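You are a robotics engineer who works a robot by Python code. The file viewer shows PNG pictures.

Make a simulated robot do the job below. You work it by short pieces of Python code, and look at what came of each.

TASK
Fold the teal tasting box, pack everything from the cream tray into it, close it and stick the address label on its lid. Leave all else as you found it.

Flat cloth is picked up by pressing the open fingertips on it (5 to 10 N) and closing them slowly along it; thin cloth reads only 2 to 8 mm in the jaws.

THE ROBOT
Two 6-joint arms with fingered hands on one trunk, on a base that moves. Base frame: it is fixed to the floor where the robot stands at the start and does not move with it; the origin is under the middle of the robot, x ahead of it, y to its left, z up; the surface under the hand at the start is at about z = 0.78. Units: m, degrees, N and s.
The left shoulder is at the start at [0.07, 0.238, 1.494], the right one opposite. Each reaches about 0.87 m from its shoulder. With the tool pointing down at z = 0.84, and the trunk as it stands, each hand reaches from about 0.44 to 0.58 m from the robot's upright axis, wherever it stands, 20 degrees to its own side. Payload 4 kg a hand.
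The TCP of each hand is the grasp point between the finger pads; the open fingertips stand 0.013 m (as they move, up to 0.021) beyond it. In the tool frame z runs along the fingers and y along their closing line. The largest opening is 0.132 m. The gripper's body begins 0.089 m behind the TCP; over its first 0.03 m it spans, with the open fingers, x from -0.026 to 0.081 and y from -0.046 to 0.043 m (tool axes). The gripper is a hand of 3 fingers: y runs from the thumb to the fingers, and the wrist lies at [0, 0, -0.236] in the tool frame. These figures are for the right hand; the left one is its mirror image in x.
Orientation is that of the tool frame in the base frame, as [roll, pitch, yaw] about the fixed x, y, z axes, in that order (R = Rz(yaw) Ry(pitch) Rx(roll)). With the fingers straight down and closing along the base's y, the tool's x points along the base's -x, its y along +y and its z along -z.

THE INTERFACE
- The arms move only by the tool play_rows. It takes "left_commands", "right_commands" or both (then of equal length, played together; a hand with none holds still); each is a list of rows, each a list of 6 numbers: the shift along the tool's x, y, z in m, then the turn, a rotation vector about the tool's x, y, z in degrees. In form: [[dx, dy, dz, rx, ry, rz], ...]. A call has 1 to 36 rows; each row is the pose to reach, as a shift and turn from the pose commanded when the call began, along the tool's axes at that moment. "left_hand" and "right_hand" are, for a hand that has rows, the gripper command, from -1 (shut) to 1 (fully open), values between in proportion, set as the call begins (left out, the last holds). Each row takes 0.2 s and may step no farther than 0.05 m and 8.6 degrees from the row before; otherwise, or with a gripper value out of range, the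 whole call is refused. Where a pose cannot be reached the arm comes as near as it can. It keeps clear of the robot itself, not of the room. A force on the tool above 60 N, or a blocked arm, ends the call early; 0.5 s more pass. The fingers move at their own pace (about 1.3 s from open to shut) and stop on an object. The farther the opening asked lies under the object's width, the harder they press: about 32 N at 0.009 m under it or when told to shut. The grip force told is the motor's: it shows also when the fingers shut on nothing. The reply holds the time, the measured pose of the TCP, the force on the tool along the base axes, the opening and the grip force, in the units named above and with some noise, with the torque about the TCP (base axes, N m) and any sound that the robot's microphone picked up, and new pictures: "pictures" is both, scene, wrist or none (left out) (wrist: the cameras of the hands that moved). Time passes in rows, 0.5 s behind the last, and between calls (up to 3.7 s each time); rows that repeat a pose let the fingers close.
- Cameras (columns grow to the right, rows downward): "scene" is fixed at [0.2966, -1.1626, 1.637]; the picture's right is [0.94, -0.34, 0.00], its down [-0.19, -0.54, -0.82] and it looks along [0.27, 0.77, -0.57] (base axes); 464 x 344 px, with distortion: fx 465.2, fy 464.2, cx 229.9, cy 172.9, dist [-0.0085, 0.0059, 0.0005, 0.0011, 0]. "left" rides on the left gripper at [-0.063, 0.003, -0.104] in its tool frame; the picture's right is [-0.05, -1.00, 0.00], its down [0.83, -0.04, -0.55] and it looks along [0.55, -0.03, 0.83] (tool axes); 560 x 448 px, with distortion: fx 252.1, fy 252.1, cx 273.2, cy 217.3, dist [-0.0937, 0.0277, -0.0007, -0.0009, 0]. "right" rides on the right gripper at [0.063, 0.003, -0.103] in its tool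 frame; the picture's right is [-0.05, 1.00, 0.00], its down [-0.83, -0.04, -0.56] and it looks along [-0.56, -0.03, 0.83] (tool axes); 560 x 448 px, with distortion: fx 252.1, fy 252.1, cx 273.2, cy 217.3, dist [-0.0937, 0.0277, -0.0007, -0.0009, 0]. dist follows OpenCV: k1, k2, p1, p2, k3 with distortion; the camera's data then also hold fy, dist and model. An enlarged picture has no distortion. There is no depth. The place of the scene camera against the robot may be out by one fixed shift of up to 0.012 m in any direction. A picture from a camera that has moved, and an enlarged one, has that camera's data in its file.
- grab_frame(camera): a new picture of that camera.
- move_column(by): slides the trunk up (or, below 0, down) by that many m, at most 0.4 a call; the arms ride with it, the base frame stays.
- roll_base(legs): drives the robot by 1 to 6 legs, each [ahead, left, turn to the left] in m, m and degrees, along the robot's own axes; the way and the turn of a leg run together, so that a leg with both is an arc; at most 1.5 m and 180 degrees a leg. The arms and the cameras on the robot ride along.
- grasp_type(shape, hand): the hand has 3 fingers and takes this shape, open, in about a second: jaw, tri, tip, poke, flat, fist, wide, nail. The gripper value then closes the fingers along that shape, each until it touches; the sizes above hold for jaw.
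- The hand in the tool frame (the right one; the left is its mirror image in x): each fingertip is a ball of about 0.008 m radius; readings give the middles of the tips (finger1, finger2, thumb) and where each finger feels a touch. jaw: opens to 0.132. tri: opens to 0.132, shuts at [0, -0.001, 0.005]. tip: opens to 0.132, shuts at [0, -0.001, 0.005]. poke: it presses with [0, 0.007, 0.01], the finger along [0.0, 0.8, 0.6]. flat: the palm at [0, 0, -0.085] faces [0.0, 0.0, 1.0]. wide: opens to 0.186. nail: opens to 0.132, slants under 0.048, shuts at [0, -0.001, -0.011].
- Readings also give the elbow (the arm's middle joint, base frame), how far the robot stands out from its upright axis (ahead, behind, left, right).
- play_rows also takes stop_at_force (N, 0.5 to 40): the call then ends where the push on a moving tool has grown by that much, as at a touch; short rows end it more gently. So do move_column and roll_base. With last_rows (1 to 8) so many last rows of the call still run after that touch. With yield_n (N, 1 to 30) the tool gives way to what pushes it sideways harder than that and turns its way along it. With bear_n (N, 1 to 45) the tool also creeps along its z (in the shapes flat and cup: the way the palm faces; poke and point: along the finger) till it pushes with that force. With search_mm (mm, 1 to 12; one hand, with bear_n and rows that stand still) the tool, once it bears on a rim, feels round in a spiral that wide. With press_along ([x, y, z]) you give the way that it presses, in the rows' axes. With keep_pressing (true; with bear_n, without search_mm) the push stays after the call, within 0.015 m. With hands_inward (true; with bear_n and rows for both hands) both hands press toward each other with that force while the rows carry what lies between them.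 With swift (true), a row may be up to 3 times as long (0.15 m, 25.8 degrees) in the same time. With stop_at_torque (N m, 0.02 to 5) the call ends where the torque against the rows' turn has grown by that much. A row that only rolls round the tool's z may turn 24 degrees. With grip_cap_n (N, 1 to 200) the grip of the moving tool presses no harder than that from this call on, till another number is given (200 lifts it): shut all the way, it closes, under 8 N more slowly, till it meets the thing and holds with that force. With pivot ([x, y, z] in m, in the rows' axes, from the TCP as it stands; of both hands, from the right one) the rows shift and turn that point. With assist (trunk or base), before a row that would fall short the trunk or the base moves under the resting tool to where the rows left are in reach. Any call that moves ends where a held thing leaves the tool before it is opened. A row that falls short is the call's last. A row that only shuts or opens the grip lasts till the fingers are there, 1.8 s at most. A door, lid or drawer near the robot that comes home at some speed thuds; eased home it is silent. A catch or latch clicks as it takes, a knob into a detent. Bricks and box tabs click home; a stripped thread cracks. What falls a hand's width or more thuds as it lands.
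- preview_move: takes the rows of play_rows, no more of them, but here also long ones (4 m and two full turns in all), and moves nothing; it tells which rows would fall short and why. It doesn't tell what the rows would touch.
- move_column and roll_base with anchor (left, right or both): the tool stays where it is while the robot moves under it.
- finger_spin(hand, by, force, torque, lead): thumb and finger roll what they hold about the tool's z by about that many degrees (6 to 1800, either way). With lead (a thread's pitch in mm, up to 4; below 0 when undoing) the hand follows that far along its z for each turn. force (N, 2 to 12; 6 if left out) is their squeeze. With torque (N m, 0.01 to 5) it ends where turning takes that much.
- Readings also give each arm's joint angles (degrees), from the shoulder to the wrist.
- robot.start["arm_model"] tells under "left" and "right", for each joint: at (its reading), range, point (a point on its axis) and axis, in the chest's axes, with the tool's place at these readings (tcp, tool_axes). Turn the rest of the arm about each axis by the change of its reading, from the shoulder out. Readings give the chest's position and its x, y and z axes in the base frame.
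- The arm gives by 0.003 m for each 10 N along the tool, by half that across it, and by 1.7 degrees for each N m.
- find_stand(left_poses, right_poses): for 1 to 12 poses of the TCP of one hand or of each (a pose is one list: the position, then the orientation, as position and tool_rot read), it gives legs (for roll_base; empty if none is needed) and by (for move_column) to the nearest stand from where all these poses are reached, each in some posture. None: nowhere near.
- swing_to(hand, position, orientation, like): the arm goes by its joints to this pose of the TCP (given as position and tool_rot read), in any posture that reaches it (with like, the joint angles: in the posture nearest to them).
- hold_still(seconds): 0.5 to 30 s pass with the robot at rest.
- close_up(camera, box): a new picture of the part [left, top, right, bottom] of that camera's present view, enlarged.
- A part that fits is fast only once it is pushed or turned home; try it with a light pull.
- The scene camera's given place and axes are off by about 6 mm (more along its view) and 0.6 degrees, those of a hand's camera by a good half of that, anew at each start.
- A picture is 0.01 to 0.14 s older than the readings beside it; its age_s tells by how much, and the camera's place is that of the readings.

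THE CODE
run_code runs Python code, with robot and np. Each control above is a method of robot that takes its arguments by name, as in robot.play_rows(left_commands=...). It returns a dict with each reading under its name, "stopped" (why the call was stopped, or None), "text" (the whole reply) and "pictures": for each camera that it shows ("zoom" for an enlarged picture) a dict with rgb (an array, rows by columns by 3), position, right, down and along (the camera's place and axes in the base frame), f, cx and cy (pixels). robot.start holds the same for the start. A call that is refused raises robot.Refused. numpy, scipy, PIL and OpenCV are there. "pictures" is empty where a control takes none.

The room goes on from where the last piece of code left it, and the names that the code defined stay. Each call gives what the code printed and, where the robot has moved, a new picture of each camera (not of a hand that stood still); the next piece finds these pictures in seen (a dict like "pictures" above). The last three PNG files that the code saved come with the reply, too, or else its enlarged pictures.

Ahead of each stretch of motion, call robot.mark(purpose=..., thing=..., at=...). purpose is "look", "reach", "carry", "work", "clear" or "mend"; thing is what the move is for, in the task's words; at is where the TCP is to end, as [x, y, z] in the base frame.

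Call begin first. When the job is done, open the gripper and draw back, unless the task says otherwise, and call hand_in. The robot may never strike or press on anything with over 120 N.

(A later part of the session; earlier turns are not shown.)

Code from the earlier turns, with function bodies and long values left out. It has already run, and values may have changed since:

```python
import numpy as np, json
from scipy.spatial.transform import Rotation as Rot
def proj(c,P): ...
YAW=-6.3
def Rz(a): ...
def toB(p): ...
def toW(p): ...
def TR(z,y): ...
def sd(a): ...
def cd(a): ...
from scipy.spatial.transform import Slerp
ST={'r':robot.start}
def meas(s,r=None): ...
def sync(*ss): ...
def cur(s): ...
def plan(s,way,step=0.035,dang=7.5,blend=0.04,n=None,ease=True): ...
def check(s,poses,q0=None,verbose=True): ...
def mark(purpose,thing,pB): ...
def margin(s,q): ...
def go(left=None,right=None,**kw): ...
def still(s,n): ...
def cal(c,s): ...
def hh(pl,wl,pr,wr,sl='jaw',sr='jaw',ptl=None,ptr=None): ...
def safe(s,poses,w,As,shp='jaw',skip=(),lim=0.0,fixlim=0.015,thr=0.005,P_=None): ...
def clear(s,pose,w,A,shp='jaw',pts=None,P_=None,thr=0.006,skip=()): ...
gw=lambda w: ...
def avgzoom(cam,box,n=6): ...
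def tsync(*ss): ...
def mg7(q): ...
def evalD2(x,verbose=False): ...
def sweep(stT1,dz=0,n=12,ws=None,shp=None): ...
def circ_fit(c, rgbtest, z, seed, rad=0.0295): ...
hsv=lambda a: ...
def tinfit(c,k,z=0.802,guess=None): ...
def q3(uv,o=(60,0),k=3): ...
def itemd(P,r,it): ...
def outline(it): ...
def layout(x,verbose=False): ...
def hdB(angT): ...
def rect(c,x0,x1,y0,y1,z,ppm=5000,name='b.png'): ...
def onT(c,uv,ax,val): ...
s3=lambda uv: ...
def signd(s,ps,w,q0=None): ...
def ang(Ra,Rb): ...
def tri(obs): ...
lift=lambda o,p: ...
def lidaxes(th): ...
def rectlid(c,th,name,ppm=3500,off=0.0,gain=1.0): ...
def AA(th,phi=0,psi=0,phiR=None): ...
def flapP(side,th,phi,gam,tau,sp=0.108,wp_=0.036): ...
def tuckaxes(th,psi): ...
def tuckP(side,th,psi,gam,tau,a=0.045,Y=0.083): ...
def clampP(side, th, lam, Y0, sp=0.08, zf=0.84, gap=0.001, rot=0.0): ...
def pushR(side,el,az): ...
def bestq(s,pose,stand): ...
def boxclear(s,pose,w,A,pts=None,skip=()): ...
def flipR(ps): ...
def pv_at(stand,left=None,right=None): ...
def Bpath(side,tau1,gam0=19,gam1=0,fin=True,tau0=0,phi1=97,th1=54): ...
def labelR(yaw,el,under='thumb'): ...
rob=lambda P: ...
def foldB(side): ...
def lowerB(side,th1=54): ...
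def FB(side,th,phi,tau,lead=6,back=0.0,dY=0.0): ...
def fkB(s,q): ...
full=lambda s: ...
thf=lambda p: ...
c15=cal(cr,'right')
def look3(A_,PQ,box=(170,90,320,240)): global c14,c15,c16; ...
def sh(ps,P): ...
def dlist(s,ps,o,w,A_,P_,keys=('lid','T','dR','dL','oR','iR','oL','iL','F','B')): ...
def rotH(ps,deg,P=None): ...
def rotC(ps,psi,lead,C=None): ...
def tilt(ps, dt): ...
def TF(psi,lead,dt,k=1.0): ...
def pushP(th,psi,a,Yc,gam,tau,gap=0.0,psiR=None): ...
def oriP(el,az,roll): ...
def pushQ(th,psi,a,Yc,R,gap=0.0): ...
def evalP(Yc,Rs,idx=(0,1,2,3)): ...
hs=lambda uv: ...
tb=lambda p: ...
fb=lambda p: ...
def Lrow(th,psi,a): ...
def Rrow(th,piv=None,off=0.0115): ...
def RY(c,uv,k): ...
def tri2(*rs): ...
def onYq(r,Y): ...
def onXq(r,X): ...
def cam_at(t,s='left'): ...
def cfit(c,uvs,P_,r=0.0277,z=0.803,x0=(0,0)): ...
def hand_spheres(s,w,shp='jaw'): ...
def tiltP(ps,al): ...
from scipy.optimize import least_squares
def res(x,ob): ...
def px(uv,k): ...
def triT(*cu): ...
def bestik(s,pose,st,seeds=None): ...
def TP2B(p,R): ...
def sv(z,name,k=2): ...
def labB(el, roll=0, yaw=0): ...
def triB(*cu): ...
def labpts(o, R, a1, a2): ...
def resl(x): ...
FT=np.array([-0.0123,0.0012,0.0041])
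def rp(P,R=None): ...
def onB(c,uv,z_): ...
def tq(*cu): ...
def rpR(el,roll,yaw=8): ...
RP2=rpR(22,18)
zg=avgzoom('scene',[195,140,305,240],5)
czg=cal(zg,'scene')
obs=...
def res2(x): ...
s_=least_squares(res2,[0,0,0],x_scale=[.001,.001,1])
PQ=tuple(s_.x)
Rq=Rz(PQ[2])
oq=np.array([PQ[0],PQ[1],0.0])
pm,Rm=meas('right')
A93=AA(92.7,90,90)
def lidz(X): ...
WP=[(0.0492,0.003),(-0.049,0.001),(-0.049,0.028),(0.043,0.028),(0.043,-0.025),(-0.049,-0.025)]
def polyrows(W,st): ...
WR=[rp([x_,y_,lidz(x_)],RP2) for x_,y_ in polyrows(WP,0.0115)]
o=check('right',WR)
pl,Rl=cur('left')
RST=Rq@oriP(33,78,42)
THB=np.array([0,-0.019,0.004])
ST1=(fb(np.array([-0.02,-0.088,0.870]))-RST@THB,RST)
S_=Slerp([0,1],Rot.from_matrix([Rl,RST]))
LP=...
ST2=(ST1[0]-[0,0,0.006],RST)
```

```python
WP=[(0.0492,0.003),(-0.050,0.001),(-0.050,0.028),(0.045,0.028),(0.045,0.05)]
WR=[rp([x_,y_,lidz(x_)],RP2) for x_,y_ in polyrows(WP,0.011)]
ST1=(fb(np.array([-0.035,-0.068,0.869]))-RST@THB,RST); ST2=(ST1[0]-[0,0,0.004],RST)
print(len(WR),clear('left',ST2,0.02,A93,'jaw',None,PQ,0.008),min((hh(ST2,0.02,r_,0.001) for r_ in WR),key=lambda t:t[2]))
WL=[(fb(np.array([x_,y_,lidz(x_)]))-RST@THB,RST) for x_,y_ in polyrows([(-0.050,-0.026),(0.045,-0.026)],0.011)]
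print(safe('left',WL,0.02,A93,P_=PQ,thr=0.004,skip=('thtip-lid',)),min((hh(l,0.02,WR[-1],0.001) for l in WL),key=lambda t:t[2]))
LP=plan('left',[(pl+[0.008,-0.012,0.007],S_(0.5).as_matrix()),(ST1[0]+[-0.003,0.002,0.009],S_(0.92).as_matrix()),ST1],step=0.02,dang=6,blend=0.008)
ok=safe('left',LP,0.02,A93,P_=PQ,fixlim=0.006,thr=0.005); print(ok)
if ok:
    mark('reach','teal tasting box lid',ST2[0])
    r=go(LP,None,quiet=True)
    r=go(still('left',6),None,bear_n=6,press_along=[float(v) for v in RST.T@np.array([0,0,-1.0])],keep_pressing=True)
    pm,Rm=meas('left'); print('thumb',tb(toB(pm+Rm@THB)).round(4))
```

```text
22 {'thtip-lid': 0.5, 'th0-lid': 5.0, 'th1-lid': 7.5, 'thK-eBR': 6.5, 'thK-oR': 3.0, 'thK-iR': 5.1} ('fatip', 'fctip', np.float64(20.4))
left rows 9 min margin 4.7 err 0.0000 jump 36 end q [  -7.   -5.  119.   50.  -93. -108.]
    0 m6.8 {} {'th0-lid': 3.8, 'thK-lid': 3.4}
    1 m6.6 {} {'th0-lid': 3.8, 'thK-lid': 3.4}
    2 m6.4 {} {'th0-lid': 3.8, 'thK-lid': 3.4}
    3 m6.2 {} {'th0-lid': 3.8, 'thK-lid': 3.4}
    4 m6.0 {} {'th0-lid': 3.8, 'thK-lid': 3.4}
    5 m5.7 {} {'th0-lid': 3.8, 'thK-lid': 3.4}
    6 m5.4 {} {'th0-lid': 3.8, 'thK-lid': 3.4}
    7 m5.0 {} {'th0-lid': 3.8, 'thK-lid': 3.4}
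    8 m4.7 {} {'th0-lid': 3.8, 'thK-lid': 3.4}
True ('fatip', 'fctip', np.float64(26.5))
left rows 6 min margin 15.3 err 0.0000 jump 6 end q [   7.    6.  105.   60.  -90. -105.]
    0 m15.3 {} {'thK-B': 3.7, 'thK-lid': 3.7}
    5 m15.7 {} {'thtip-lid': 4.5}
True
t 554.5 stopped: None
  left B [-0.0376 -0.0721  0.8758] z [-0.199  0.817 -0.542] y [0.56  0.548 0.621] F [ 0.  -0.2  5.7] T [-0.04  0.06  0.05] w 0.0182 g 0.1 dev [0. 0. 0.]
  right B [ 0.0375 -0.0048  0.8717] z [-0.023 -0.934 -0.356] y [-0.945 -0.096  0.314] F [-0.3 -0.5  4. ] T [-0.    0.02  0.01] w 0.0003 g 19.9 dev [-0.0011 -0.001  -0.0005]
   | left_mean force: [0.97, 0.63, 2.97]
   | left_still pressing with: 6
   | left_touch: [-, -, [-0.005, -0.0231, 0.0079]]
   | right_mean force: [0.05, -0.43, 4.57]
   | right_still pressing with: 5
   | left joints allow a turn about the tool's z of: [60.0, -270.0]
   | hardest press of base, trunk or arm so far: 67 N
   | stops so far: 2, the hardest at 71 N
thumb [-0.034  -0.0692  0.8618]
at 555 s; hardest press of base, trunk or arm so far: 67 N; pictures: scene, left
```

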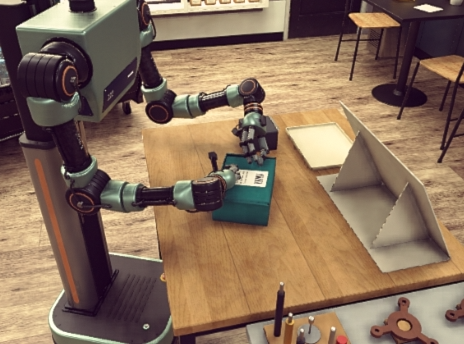

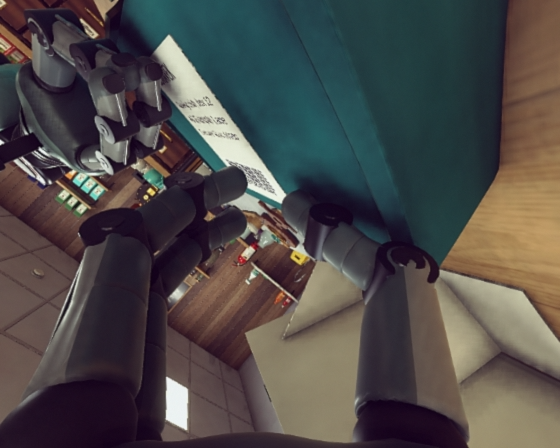

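```python
sync('right'); pr,Rr_=cur('right'); t0=tb(pr+Rr_@FT); print(t0.round(4))
WR=[(pr+Rq@np.array([x_-t0[0],y_-t0[1],(t0[0]-x_)*np.tan(np.radians(2.0))]),Rr_) for x_,y_ in polyrows(WP,0.010)]
print(len(WR))
mark('work','address label',WR[-1][0])
r=go(None,WR,bear_n=4.5,press_along=[float(v) for v in Rr_.T@np.array([0,0,-1.0])],keep_pressing=True)
pm,Rm=meas('right'); print('tip',tb(toB(pm+Rm@FT)).round(4))
zg=avgzoom('scene',[195,140,305,240],3); sv(zg,'a.png',2.4); czg=cal(zg,'scene')
zl=avgzoom('left',[120,0,380,230],2); sv(zl,'b.png')
```

```text
[0.0494 0.003  0.8598]
25
t 561.6 stopped: None
  left B [-0.0382 -0.0719  0.8787] z [-0.201  0.817 -0.541] y [0.558 0.549 0.622] F [-0.1 -0.4  5.3] T [-0.04  0.06  0.  ] w 0.017 g 0.0 dev [-0.0006  0.0002  0.0029]
  right B [0.0335 0.0425 0.8715] z [-0.023 -0.935 -0.355] y [-0.945 -0.095  0.312] F [ 0.6 -1.4  3.7] T [-0.04 -0.    0.02] w 0.0003 g 19.9 dev [0. 0. 0.]
   | left_still pressing with: 6
   | left_touch: [-, -, [-0.005, -0.0227, 0.012]]
   | right_still pressing with: 4.5
   | right joints allow a turn about the tool's z of: [170.0, -160.0]
   | hardest press of base, trunk or arm so far: 67 N
   | stops so far: 2, the hardest at 71 N
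tip [0.0469 0.0504 0.8596]
at 565 s; hardest press of base, trunk or arm so far: 67 N; pictures: scene, right, a.png, b.png
```

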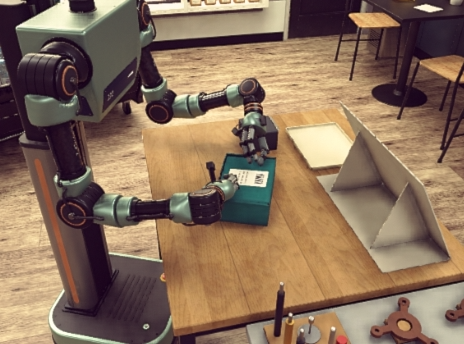

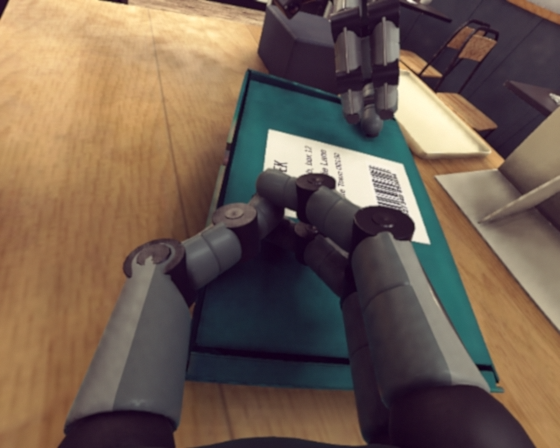

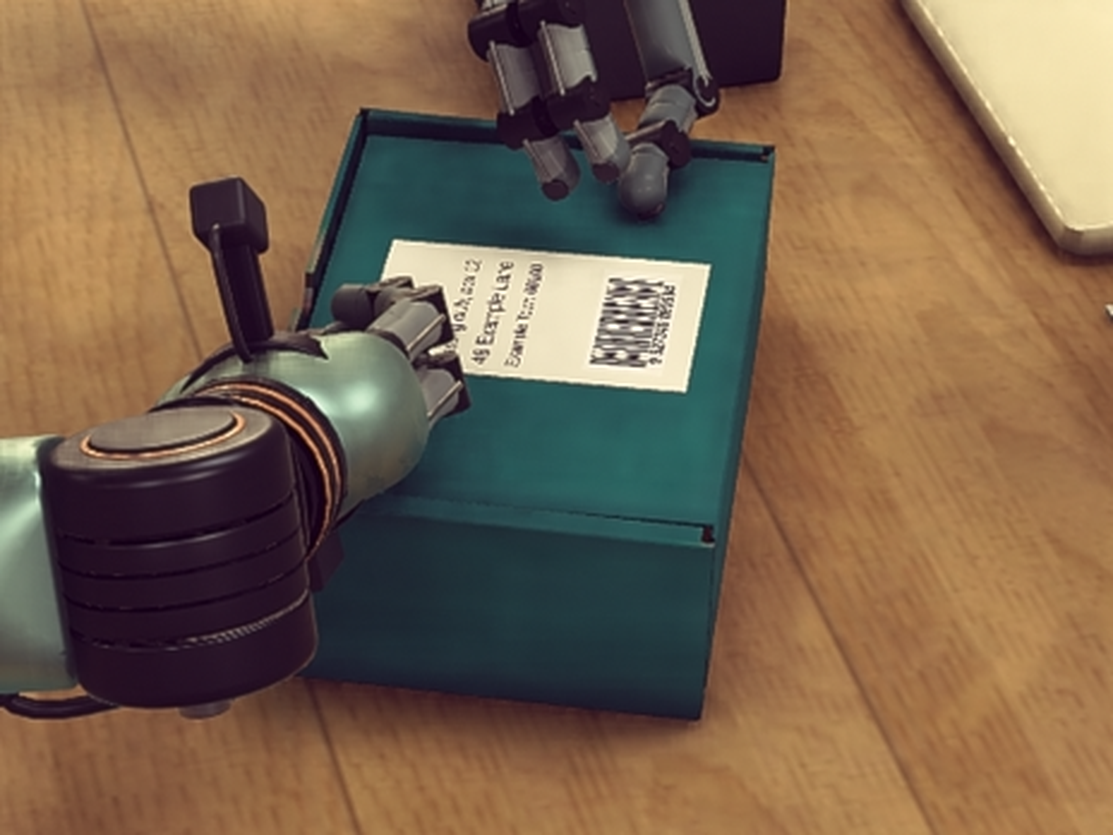

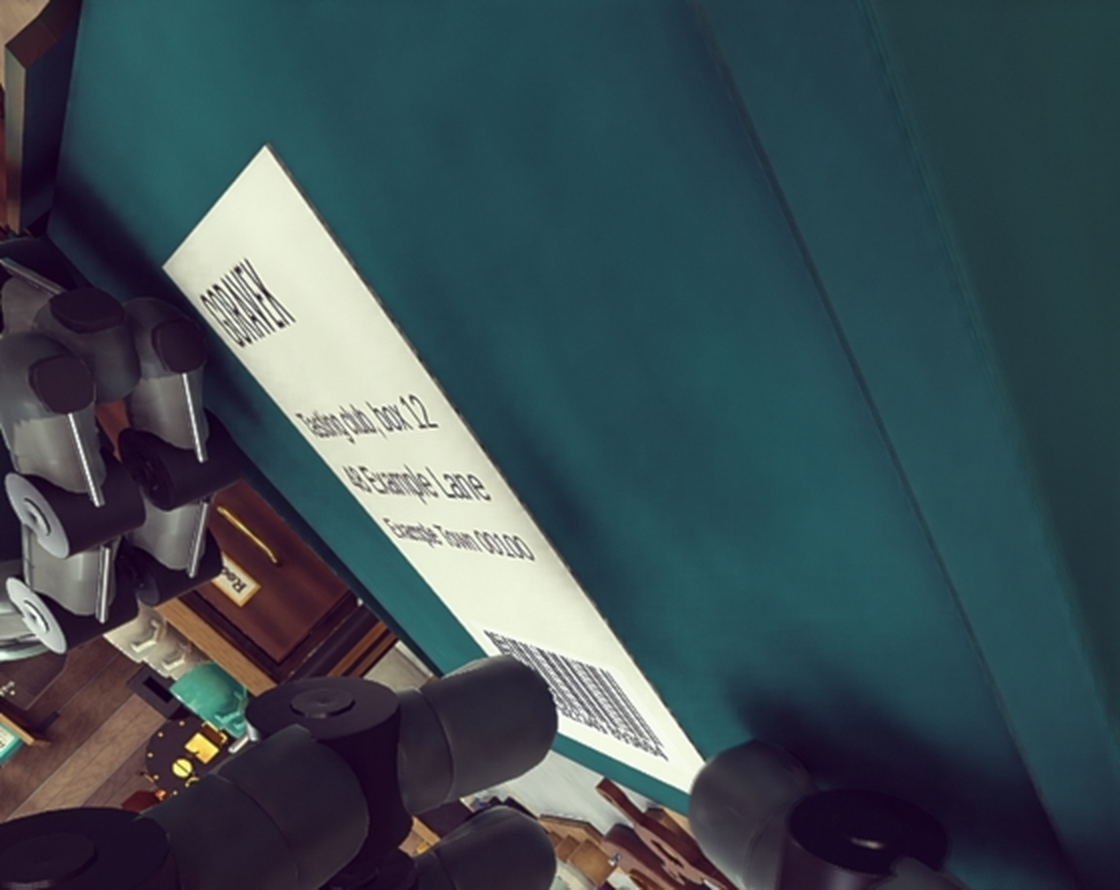

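```python
sync('left'); pl,Rl=cur('left'); t0=tb(pl+Rl@THB); print(t0.round(4))
def lt(P): return fb(np.array(P,float))-RST@THB,RST
LP=[lt(P) for P in ([-0.037,-0.063,0.872],[-0.044,-0.046,0.874],[-0.050,-0.030,0.871],[-0.051,-0.026,0.867])]
mark('work','address label',lt([0.045,-0.026,0.860])[0])
r=go(LP,None,quiet=True); print('thumb',tb(toB(meas('left')[0]+meas('left')[1]@THB)).round(4),r['left_force'])
pl,Rl=cur('left')
WL=[(pl,Rl)]*4+[(pl+Rq@np.array([d,0,-d*np.tan(np.radians(2.5))]),Rl) for d in np.linspace(0,0.096,11)[1:]]
r=go(WL,None,bear_n=4.5,press_along=[float(v) for v in Rl.T@np.array([0,0,-1.0])])
pm,Rm=meas('left'); print('thumb',tb(toB(pm+Rm@THB)).round(4))
```

```text
[-0.0345 -0.069   0.8647]
thumb [-0.0492 -0.0281  0.8643] [3.6, 2.7, 4.1]
t 572.0 stopped: None
  left B [ 0.0389 -0.031   0.8768] z [-0.207  0.804 -0.558] y [0.553 0.567 0.611] F [ -4.6 -12.    4.1] T [-0.31  0.14  0.12] w 0.0191 g 0.1 dev [0. 0. 0.]
  right B [0.0333 0.0457 0.8711] z [-0.022 -0.931 -0.363] y [-0.946 -0.098  0.309] F [2.9 8.7 4.9] T [ 0.17 -0.06 -0.01] w 0.0003 g 20.0 dev [-0.0003  0.0032 -0.0004]
   | left_touch: [-, -, [-0.0033, -0.023, 0.015]]
   | right_still pressing with: 4.5
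   | left joints allow a turn about the tool's z of: [60.0, -270.0]
   | hardest press of base, trunk or arm so far: 67 N
   | stops so far: 2, the hardest at 71 N
thumb [ 0.0438 -0.0309  0.863 ]
at 572 s; hardest press of base, trunk or arm so far: 67 N; pictures: scene, left
```

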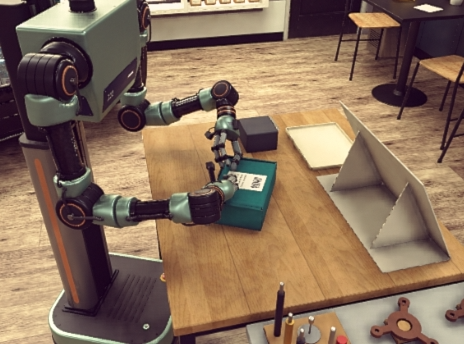

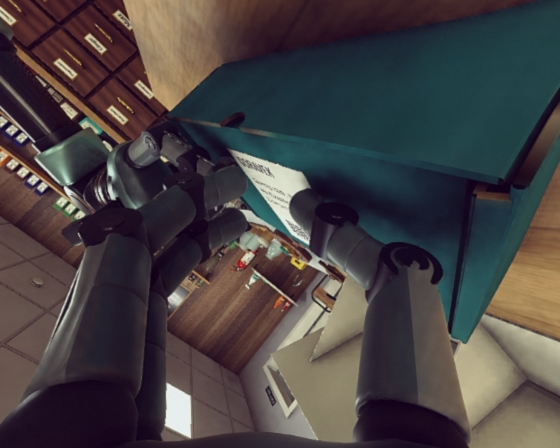

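```python
zl=avgzoom('left',[200,110,380,260],2); sv(zl,'b.png')
sync(); pl,Rl=cur('left'); pr,Rr_=cur('right')
LP=[(pl+np.array(d),Rl) for d in ([-0.001,-0.005,0.002],[-0.002,-0.009,0.010],[-0.003,-0.014,0.020])]
RP=[(pr+np.array(d),Rr_) for d in ([0.0,0.004,0.002],[0,0.010,0.012],[0,0.018,0.028])]
mark('clear','address label',LP[-1][0])
r=go(LP,RP)
zg=avgzoom('scene',[195,140,305,240],4); sv(zg,'a.png',2.4); czg=cal(zg,'scene')
zl2=avgzoom('left',[180,60,420,260],3); sv(zl2,'c.png'); czl2=cal(zl2,'left')
```

```text
t 573.1 stopped: None
  left B [ 0.0381 -0.0413  0.8949] z [-0.194  0.813 -0.55 ] y [0.549 0.554 0.626] F [-1.1 -0.3 -0.1] T [-0.02 -0.    0.01] w 0.0188 g 0.1 dev [ 0.0022  0.0038 -0.0019]
  right B [0.0316 0.0619 0.8989] z [-0.022 -0.933 -0.36 ] y [-0.945 -0.098  0.311] F [-0.1 -0.3  0.1] T [ 0.02 -0.01 -0.01] w 0.0003 g 19.9 dev [-0.0017 -0.0018 -0.0002]
   | left joints allow a turn about the tool's z of: [70.0, -270.0]
   | right joints allow a turn about the tool's z of: [170.0, -170.0]
   | hardest press of base, trunk or arm so far: 67 N
   | stops so far: 2, the hardest at 71 N
at 578 s; hardest press of base, trunk or arm so far: 67 N; pictures: scene, right, left, b.png, a.png, c.png
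```

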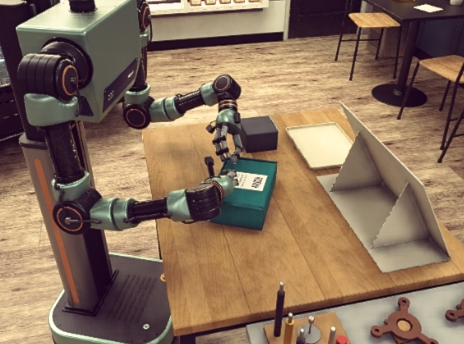

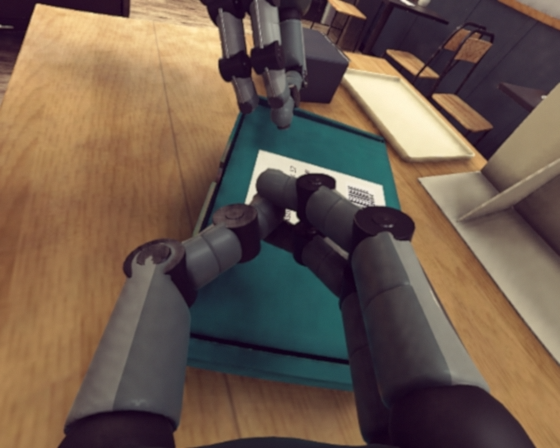

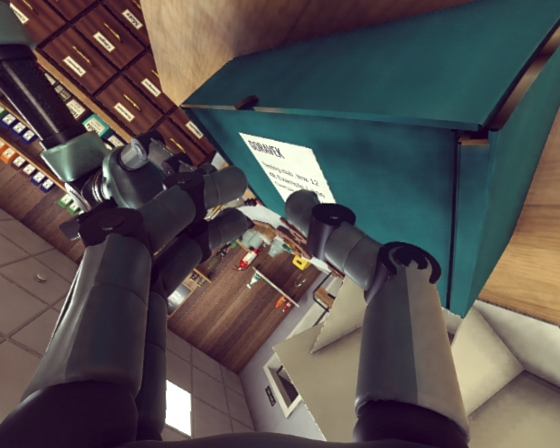

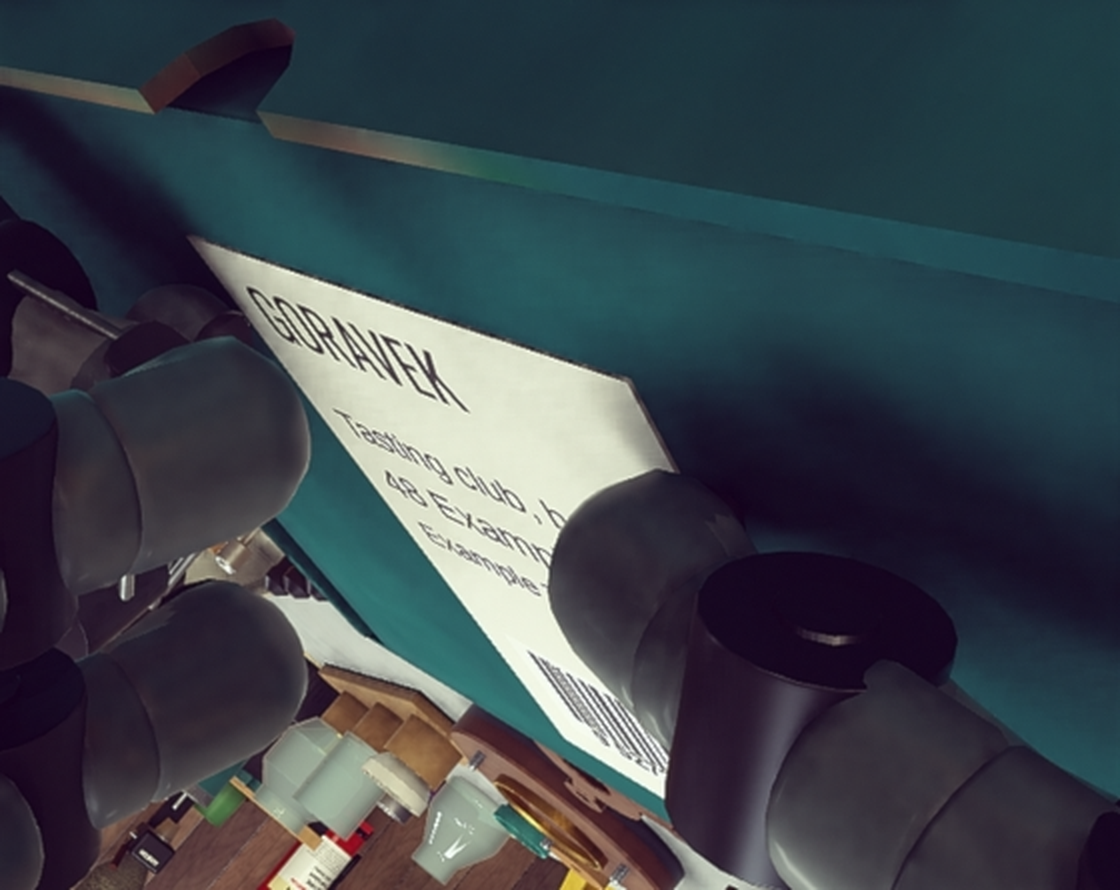

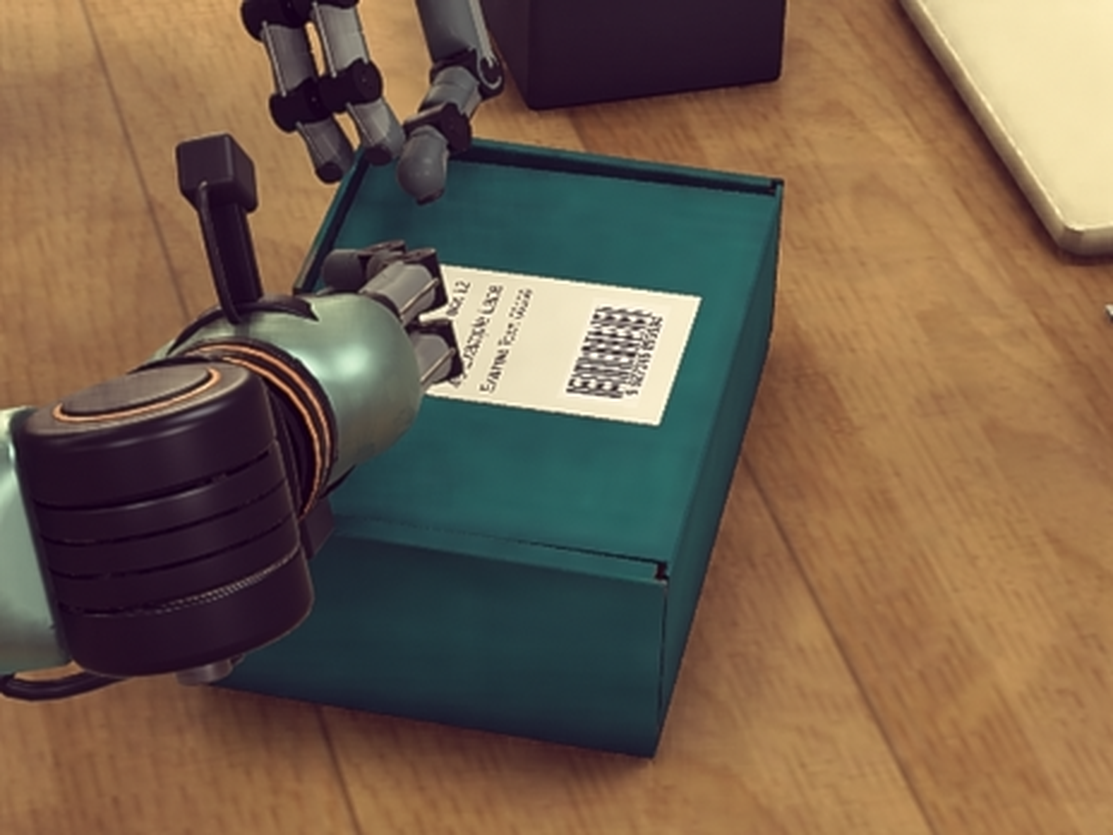

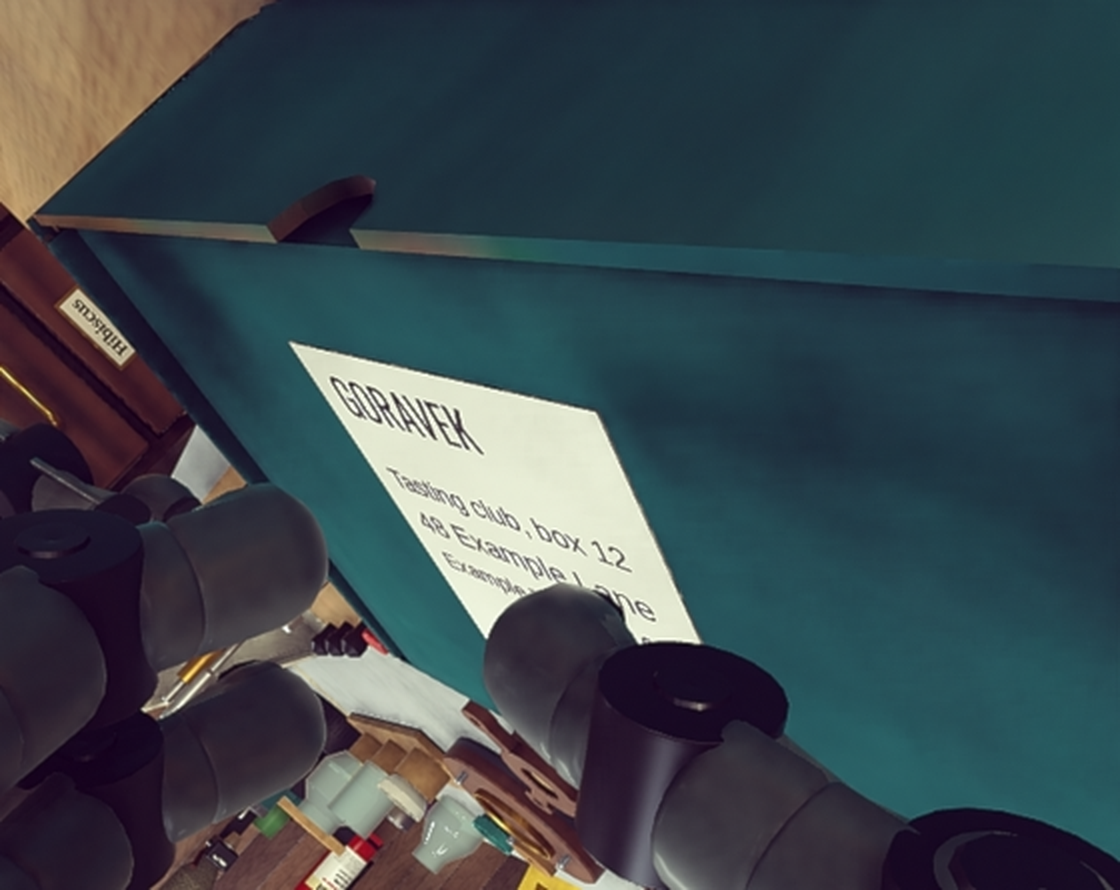

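```python
PQold=PQ; Rq0,oq0=Rq.copy(),oq.copy()
obs=[(czg,px((655,757),2.4),(-0.079,0.1195,0.7815)),(czg,px((667,582),2.4),(-0.079,0.1195,0.858)),(czg,px((784,180),2.4),(-0.080,-0.1195,0.858))]
s_=least_squares(res2,[0,0,0],x_scale=[.001,.001,1]); print(s_.x.round(4),s_.fun.round(1))
PQ=tuple(s_.x); Rq=Rz(PQ[2]); oq=np.array([PQ[0],PQ[1],0.0])
print('scene label',onB(czg,px((701,297),2.4),0.858).round(4),onB(czg,px((660,425),2.4),0.858).round(4),onB(czg,px((443,265),2.4),0.8545).round(4))
print('left cam',onB(czl2,px((289,342),2),0.8535).round(4),onB(czl2,px((596,411),2),0.8535).round(4),onB(czl2,px((700,643),2),0.855).round(4))
print('thumb end',tb(Rq0@np.array([0.0438,-0.0309,0.863])+oq0).round(4))
pm,Rm=meas('left'); print('thumb now',tb(toB(pm+Rm@THB)).round(4))
look3(AA(92.5,90,90),PQ)
```

```text
[-0.0125  0.0081 -2.5282] [ 0.3  1.6 -0.5 -0.7  0.2 -1.2]
scene label [-0.0633 -0.037   0.858 ] [-0.0626  0.0396  0.858 ] [ 0.0299 -0.0396  0.8545]
left cam [0.0532 0.0351 0.8535] [ 0.0517 -0.0409  0.8535] [ 0.0066 -0.04    0.855 ]
thumb end [ 0.0422 -0.0449  0.863 ]
thumb now [ 0.0419 -0.0548  0.8808]
at 583 s; hardest press of base, trunk or arm so far: 67 N; pictures: a.png, b.png, c.png
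```

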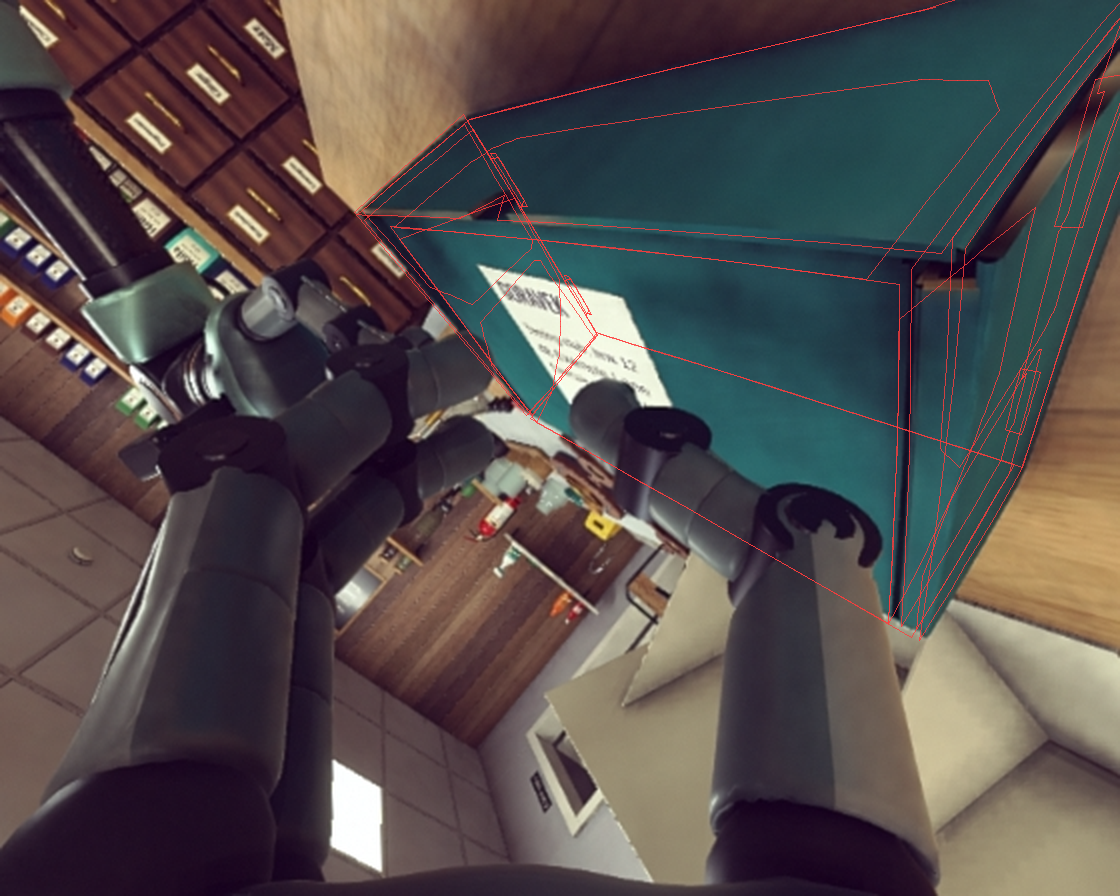

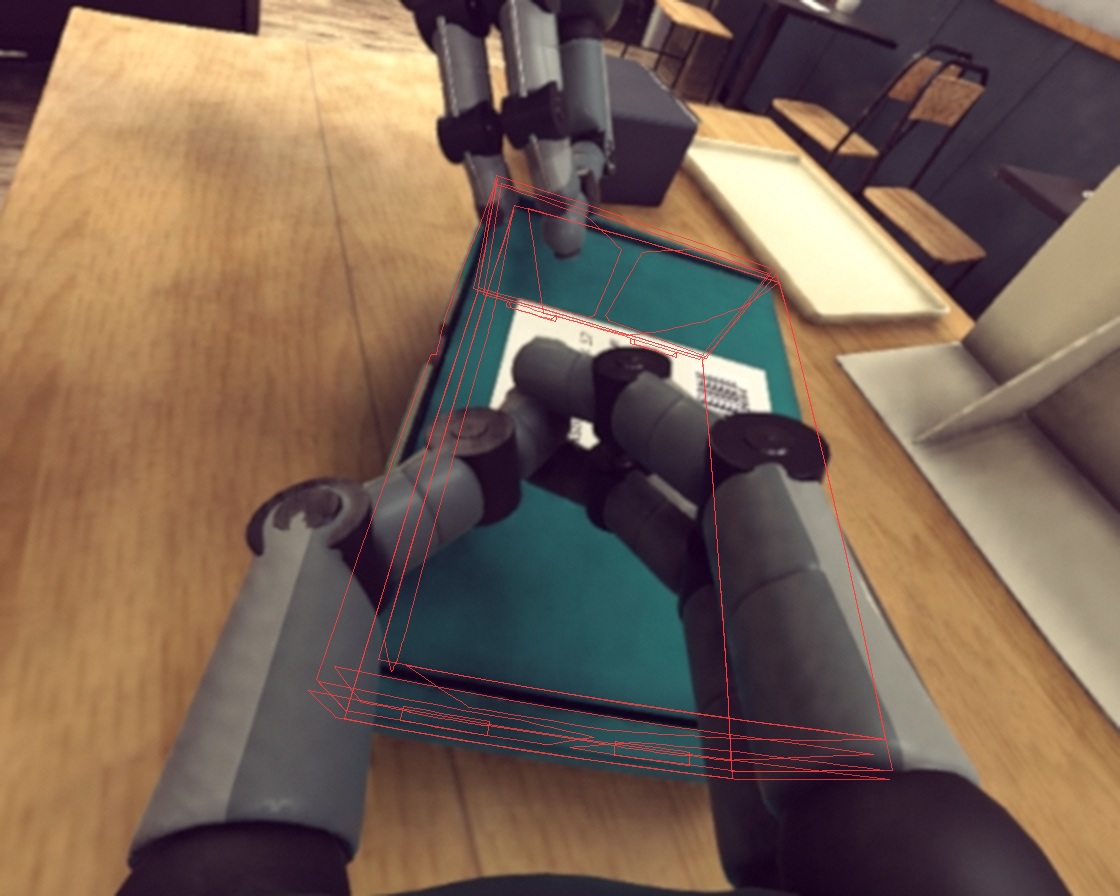

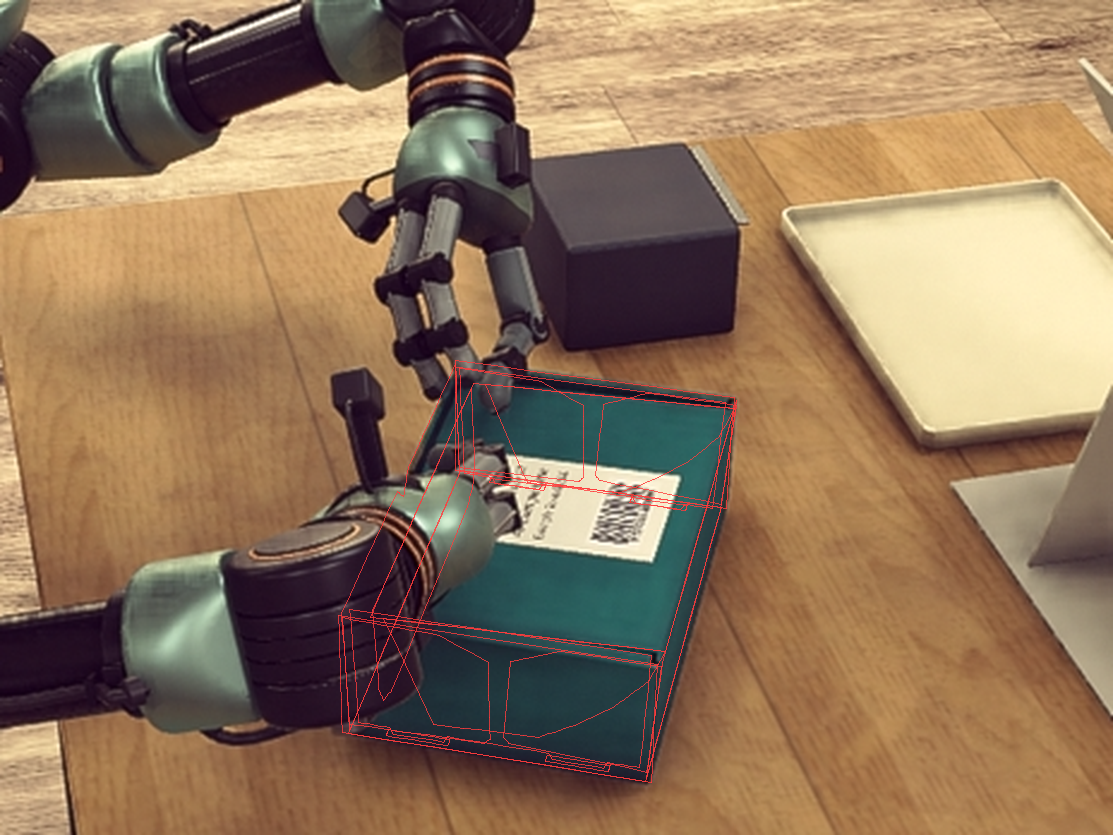

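```python
tsync()
RST=cur('left')[1]
def ltz(X): return 0.8625+(0.045-X)*np.tan(np.radians(2.3))
dnL=[float(v) for v in RST.T@np.array([0,0,-1.0])]
RF=(np.array([0.02,0.19,0.975]),TR(np.array([0,-cd(30),-sd(30)]),[-1,0,0]))
pr,Rr_=cur('right')
RP=plan('right',[(pr+[0,0.03,0.04],Rr_),RF],step=0.035,blend=0.02)
D=[(0.036,-0.026),(-0.004,-0.026),(-0.043,-0.026)]
LP=plan('left',[lt([0.038,-0.032,0.879]),lt([D[0][0],D[0][1],ltz(D[0][0])+0.004])],n=len(RP),blend=0.005)
print(len(RP),safe('right',RP,0.06,A93,P_=PQ),safe('left',LP,0.02,A93,P_=PQ,thr=0.004))
mark('mend','address label',lt([D[0][0],D[0][1],ltz(D[0][0])])[0])
r=go(LP,RP,right_hand=gw(0.132),quiet=True)
def thumb(): pm,Rm=meas('left'); return tb(toB(pm+Rm@THB)).round(4),(np.array(ST['r']['left_force'])@Rz(YAW)).round(1)
print(thumb())
r=go(still('left',7),None,bear_n=5,press_along=dnL); print(thumb())
```

```text
right rows 6 min margin 20.8 err 0.0000 jump 7 end q [  9.  38. 108.  99. -92.  26.]
left rows 6 min margin 0.6 err 0.0000 jump 2 end q [  -5.   -9.  118.   46.  -95. -108.]
    4 m0.9 {} {}
    5 m0.6 {} {}
6 True True
(array([ 0.0372, -0.0247,  0.8677]), array([-0.9,  0.7, -0.1]))
t 592.2 stopped: None
  left B [ 0.034  -0.011   0.8748] z [-0.199  0.813 -0.548] y [0.556 0.554 0.619] F [-0.9 -0.9  4.9] T [-0.05  0.09  0.02] w 0.0177 g 0.0 dev [0. 0. 0.]
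  right B [0.0197 0.1898 0.9747] z [-0.002 -0.868 -0.497] y [-1.     0.001  0.002] F [-0.3 -0.8 -0.5] T [ 0.03 -0.02 -0.01] w 0.1317 g 0.1 dev [-0.0003 -0.0002 -0.0003]
   | left_mean force: [0.65, 0.03, 2.22]
   | left_touch: [-, -, [-0.0044, -0.0232, 0.0082]]
   | right_mean force: [0.14, -0.13, 0.06]
   | left joints allow a turn about the tool's z of: [60.0, -280.0]
   | hardest press of base, trunk or arm so far: 67 N
   | stops so far: 2, the hardest at 71 N
(array([ 0.0363, -0.0248,  0.8608]), array([-0.9, -0.9,  4.9]))
at 592 s; hardest press of base, trunk or arm so far: 67 N; pictures: scene, right, left
```

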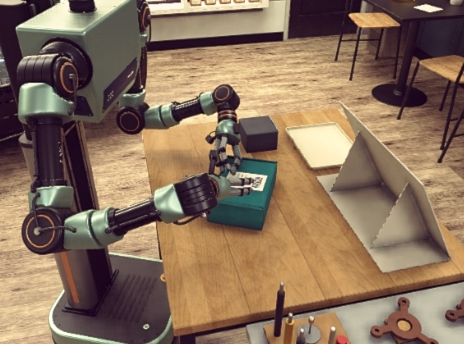

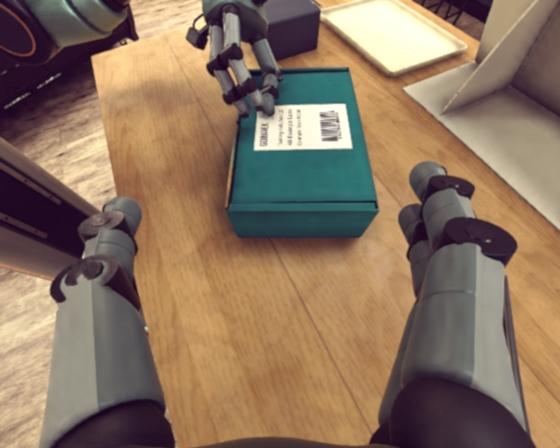

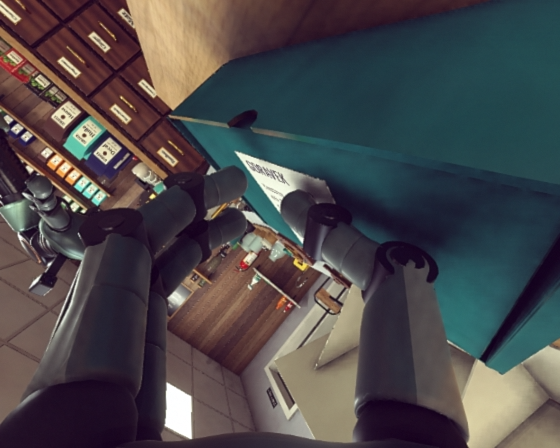

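```python
prev=D[0]
for X_,Y_ in D[1:]:
    tsync('left')
    LP=[lt([prev[0]-0.002,Y_,ltz(prev[0])+0.008]),lt([(prev[0]+X_)/2,Y_,ltz(X_)+0.012]),lt([X_+0.002,Y_,ltz(X_)+0.007]),lt([X_,Y_,ltz(X_)+0.0025])]
    mark('mend','address label',lt([X_,Y_,ltz(X_)])[0])
    r=go(LP,None,quiet=True); print(thumb())
    r=go(still('left',7),None,bear_n=5,press_along=dnL,quiet=True); print(thumb(),r.get('left_touch'),r['stopped'])
    prev=(X_,Y_)
zr=avgzoom('right',[200,50,400,210],2); sv(zr,'a.png')
```

```text
(array([-0.0042, -0.0247,  0.8697]), array([-0.1, -0.8,  0.4]))
(array([-0.0048, -0.0246,  0.8624]), array([-1.2, -1.4,  4.4])) [None, None, [-0.0053, -0.0232, 0.0079]] None
(array([-0.0435, -0.0245,  0.8676]), array([ 0.2, -0.3, -0.3]))
(array([-0.0437, -0.0251,  0.8631]), array([ 1.4, -1. ,  6. ])) [None, None, [-0.0054, -0.0218, 0.01]] None
at 598 s; hardest press of base, trunk or arm so far: 67 N; pictures: scene, left, a.png
```

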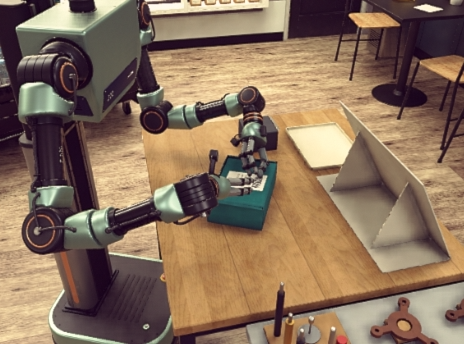

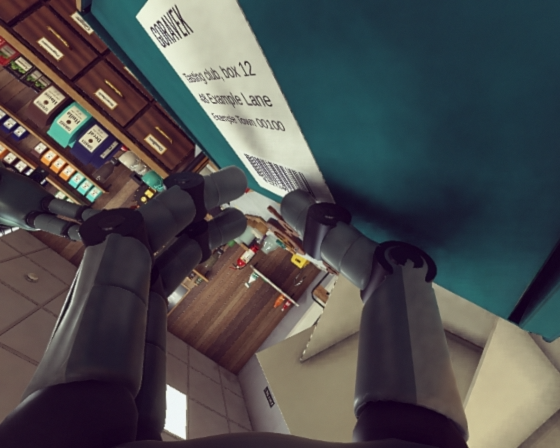

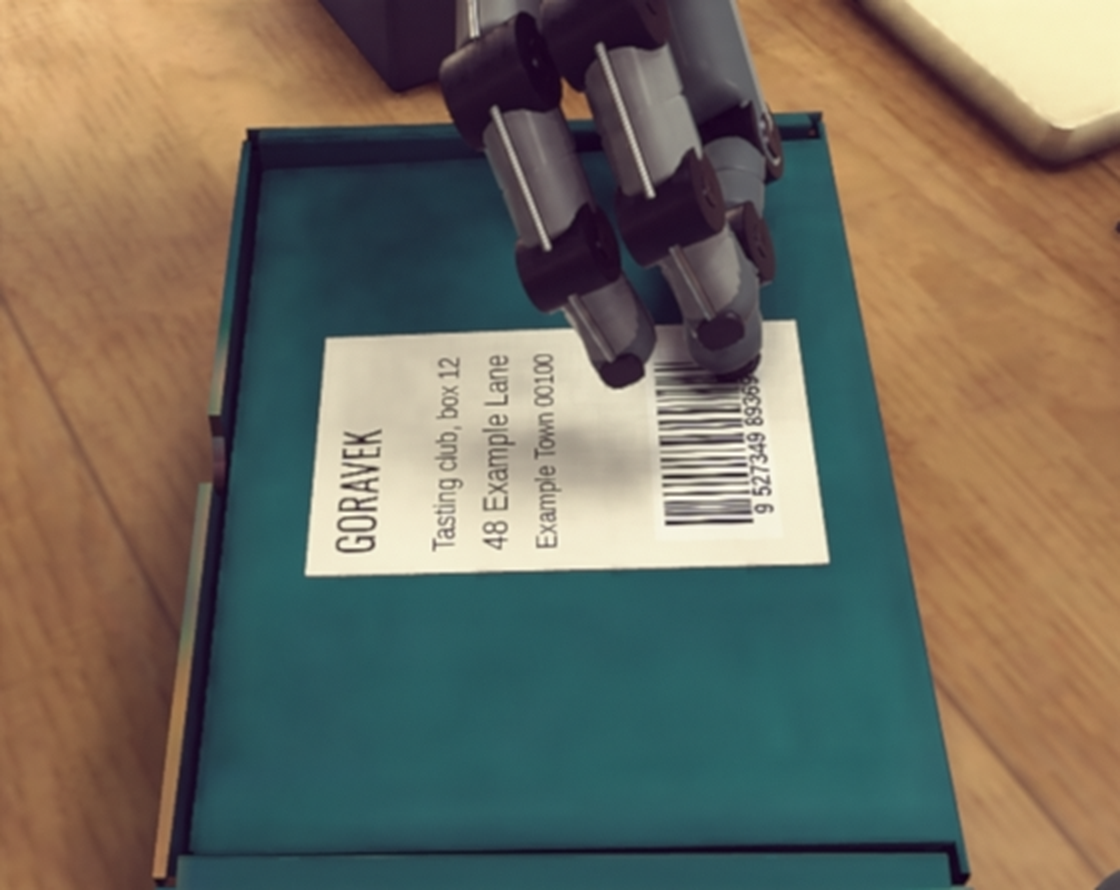

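```python
tsync('left'); pl,Rl=cur('left')
LF=(np.array([0.0,-0.17,1.0]),Rl)
LP=plan('left',[(pl+[0,-0.012,0.05],Rl),LF],step=0.035,blend=0.02)
print(len(LP),safe('left',LP,list(np.linspace(0.02,0.06,len(LP))),A93,P_=PQ,thr=0.004),clear('left',LF,0.132,A93,'jaw',None,PQ,0.06))
mark('clear','teal tasting box',LF[0])
r=go(LP,None,left_hand=gw(0.132))
zr=avgzoom('right',[190,40,420,260],3); sv(zr,'a.png'); czr=cal(zr,'right')
zg=avgzoom('scene',[150,90,464,344],3); sv(zg,'b.png',2.4)
zg2=avgzoom('scene',[195,140,305,240],4); sv(zg2,'c.png',2.4)
```

```text
left rows 8 min margin 3.6 err 0.0000 jump 10 end q [  6.  42. 119.  93. -79. -89.]
8 True {}
t 600.4 stopped: None
  left B [-0.0002 -0.1699  0.9995] z [-0.196  0.812 -0.55 ] y [0.549 0.556 0.624] F [-0.   0.2  0.1] T [ 0.01  0.01 -0.02] w 0.1308 g 0.1 dev [-0.0002  0.0001 -0.0005]
  right B [0.0196 0.1893 0.9749] z [-0.002 -0.868 -0.497] y [-1.     0.001  0.002] F [0.4 0.1 0.1] T [ 0.01 -0.    0.01] w 0.1317 g 0.0 dev [-0.0004 -0.0007 -0.0001]
   | left joints allow a turn about the tool's z of: [80.0, -260.0]
   | hardest press of base, trunk or arm so far: 67 N
   | stops so far: 2, the hardest at 71 N
at 600 s; hardest press of base, trunk or arm so far: 67 N; pictures: scene, left, a.png, b.png, c.png
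```

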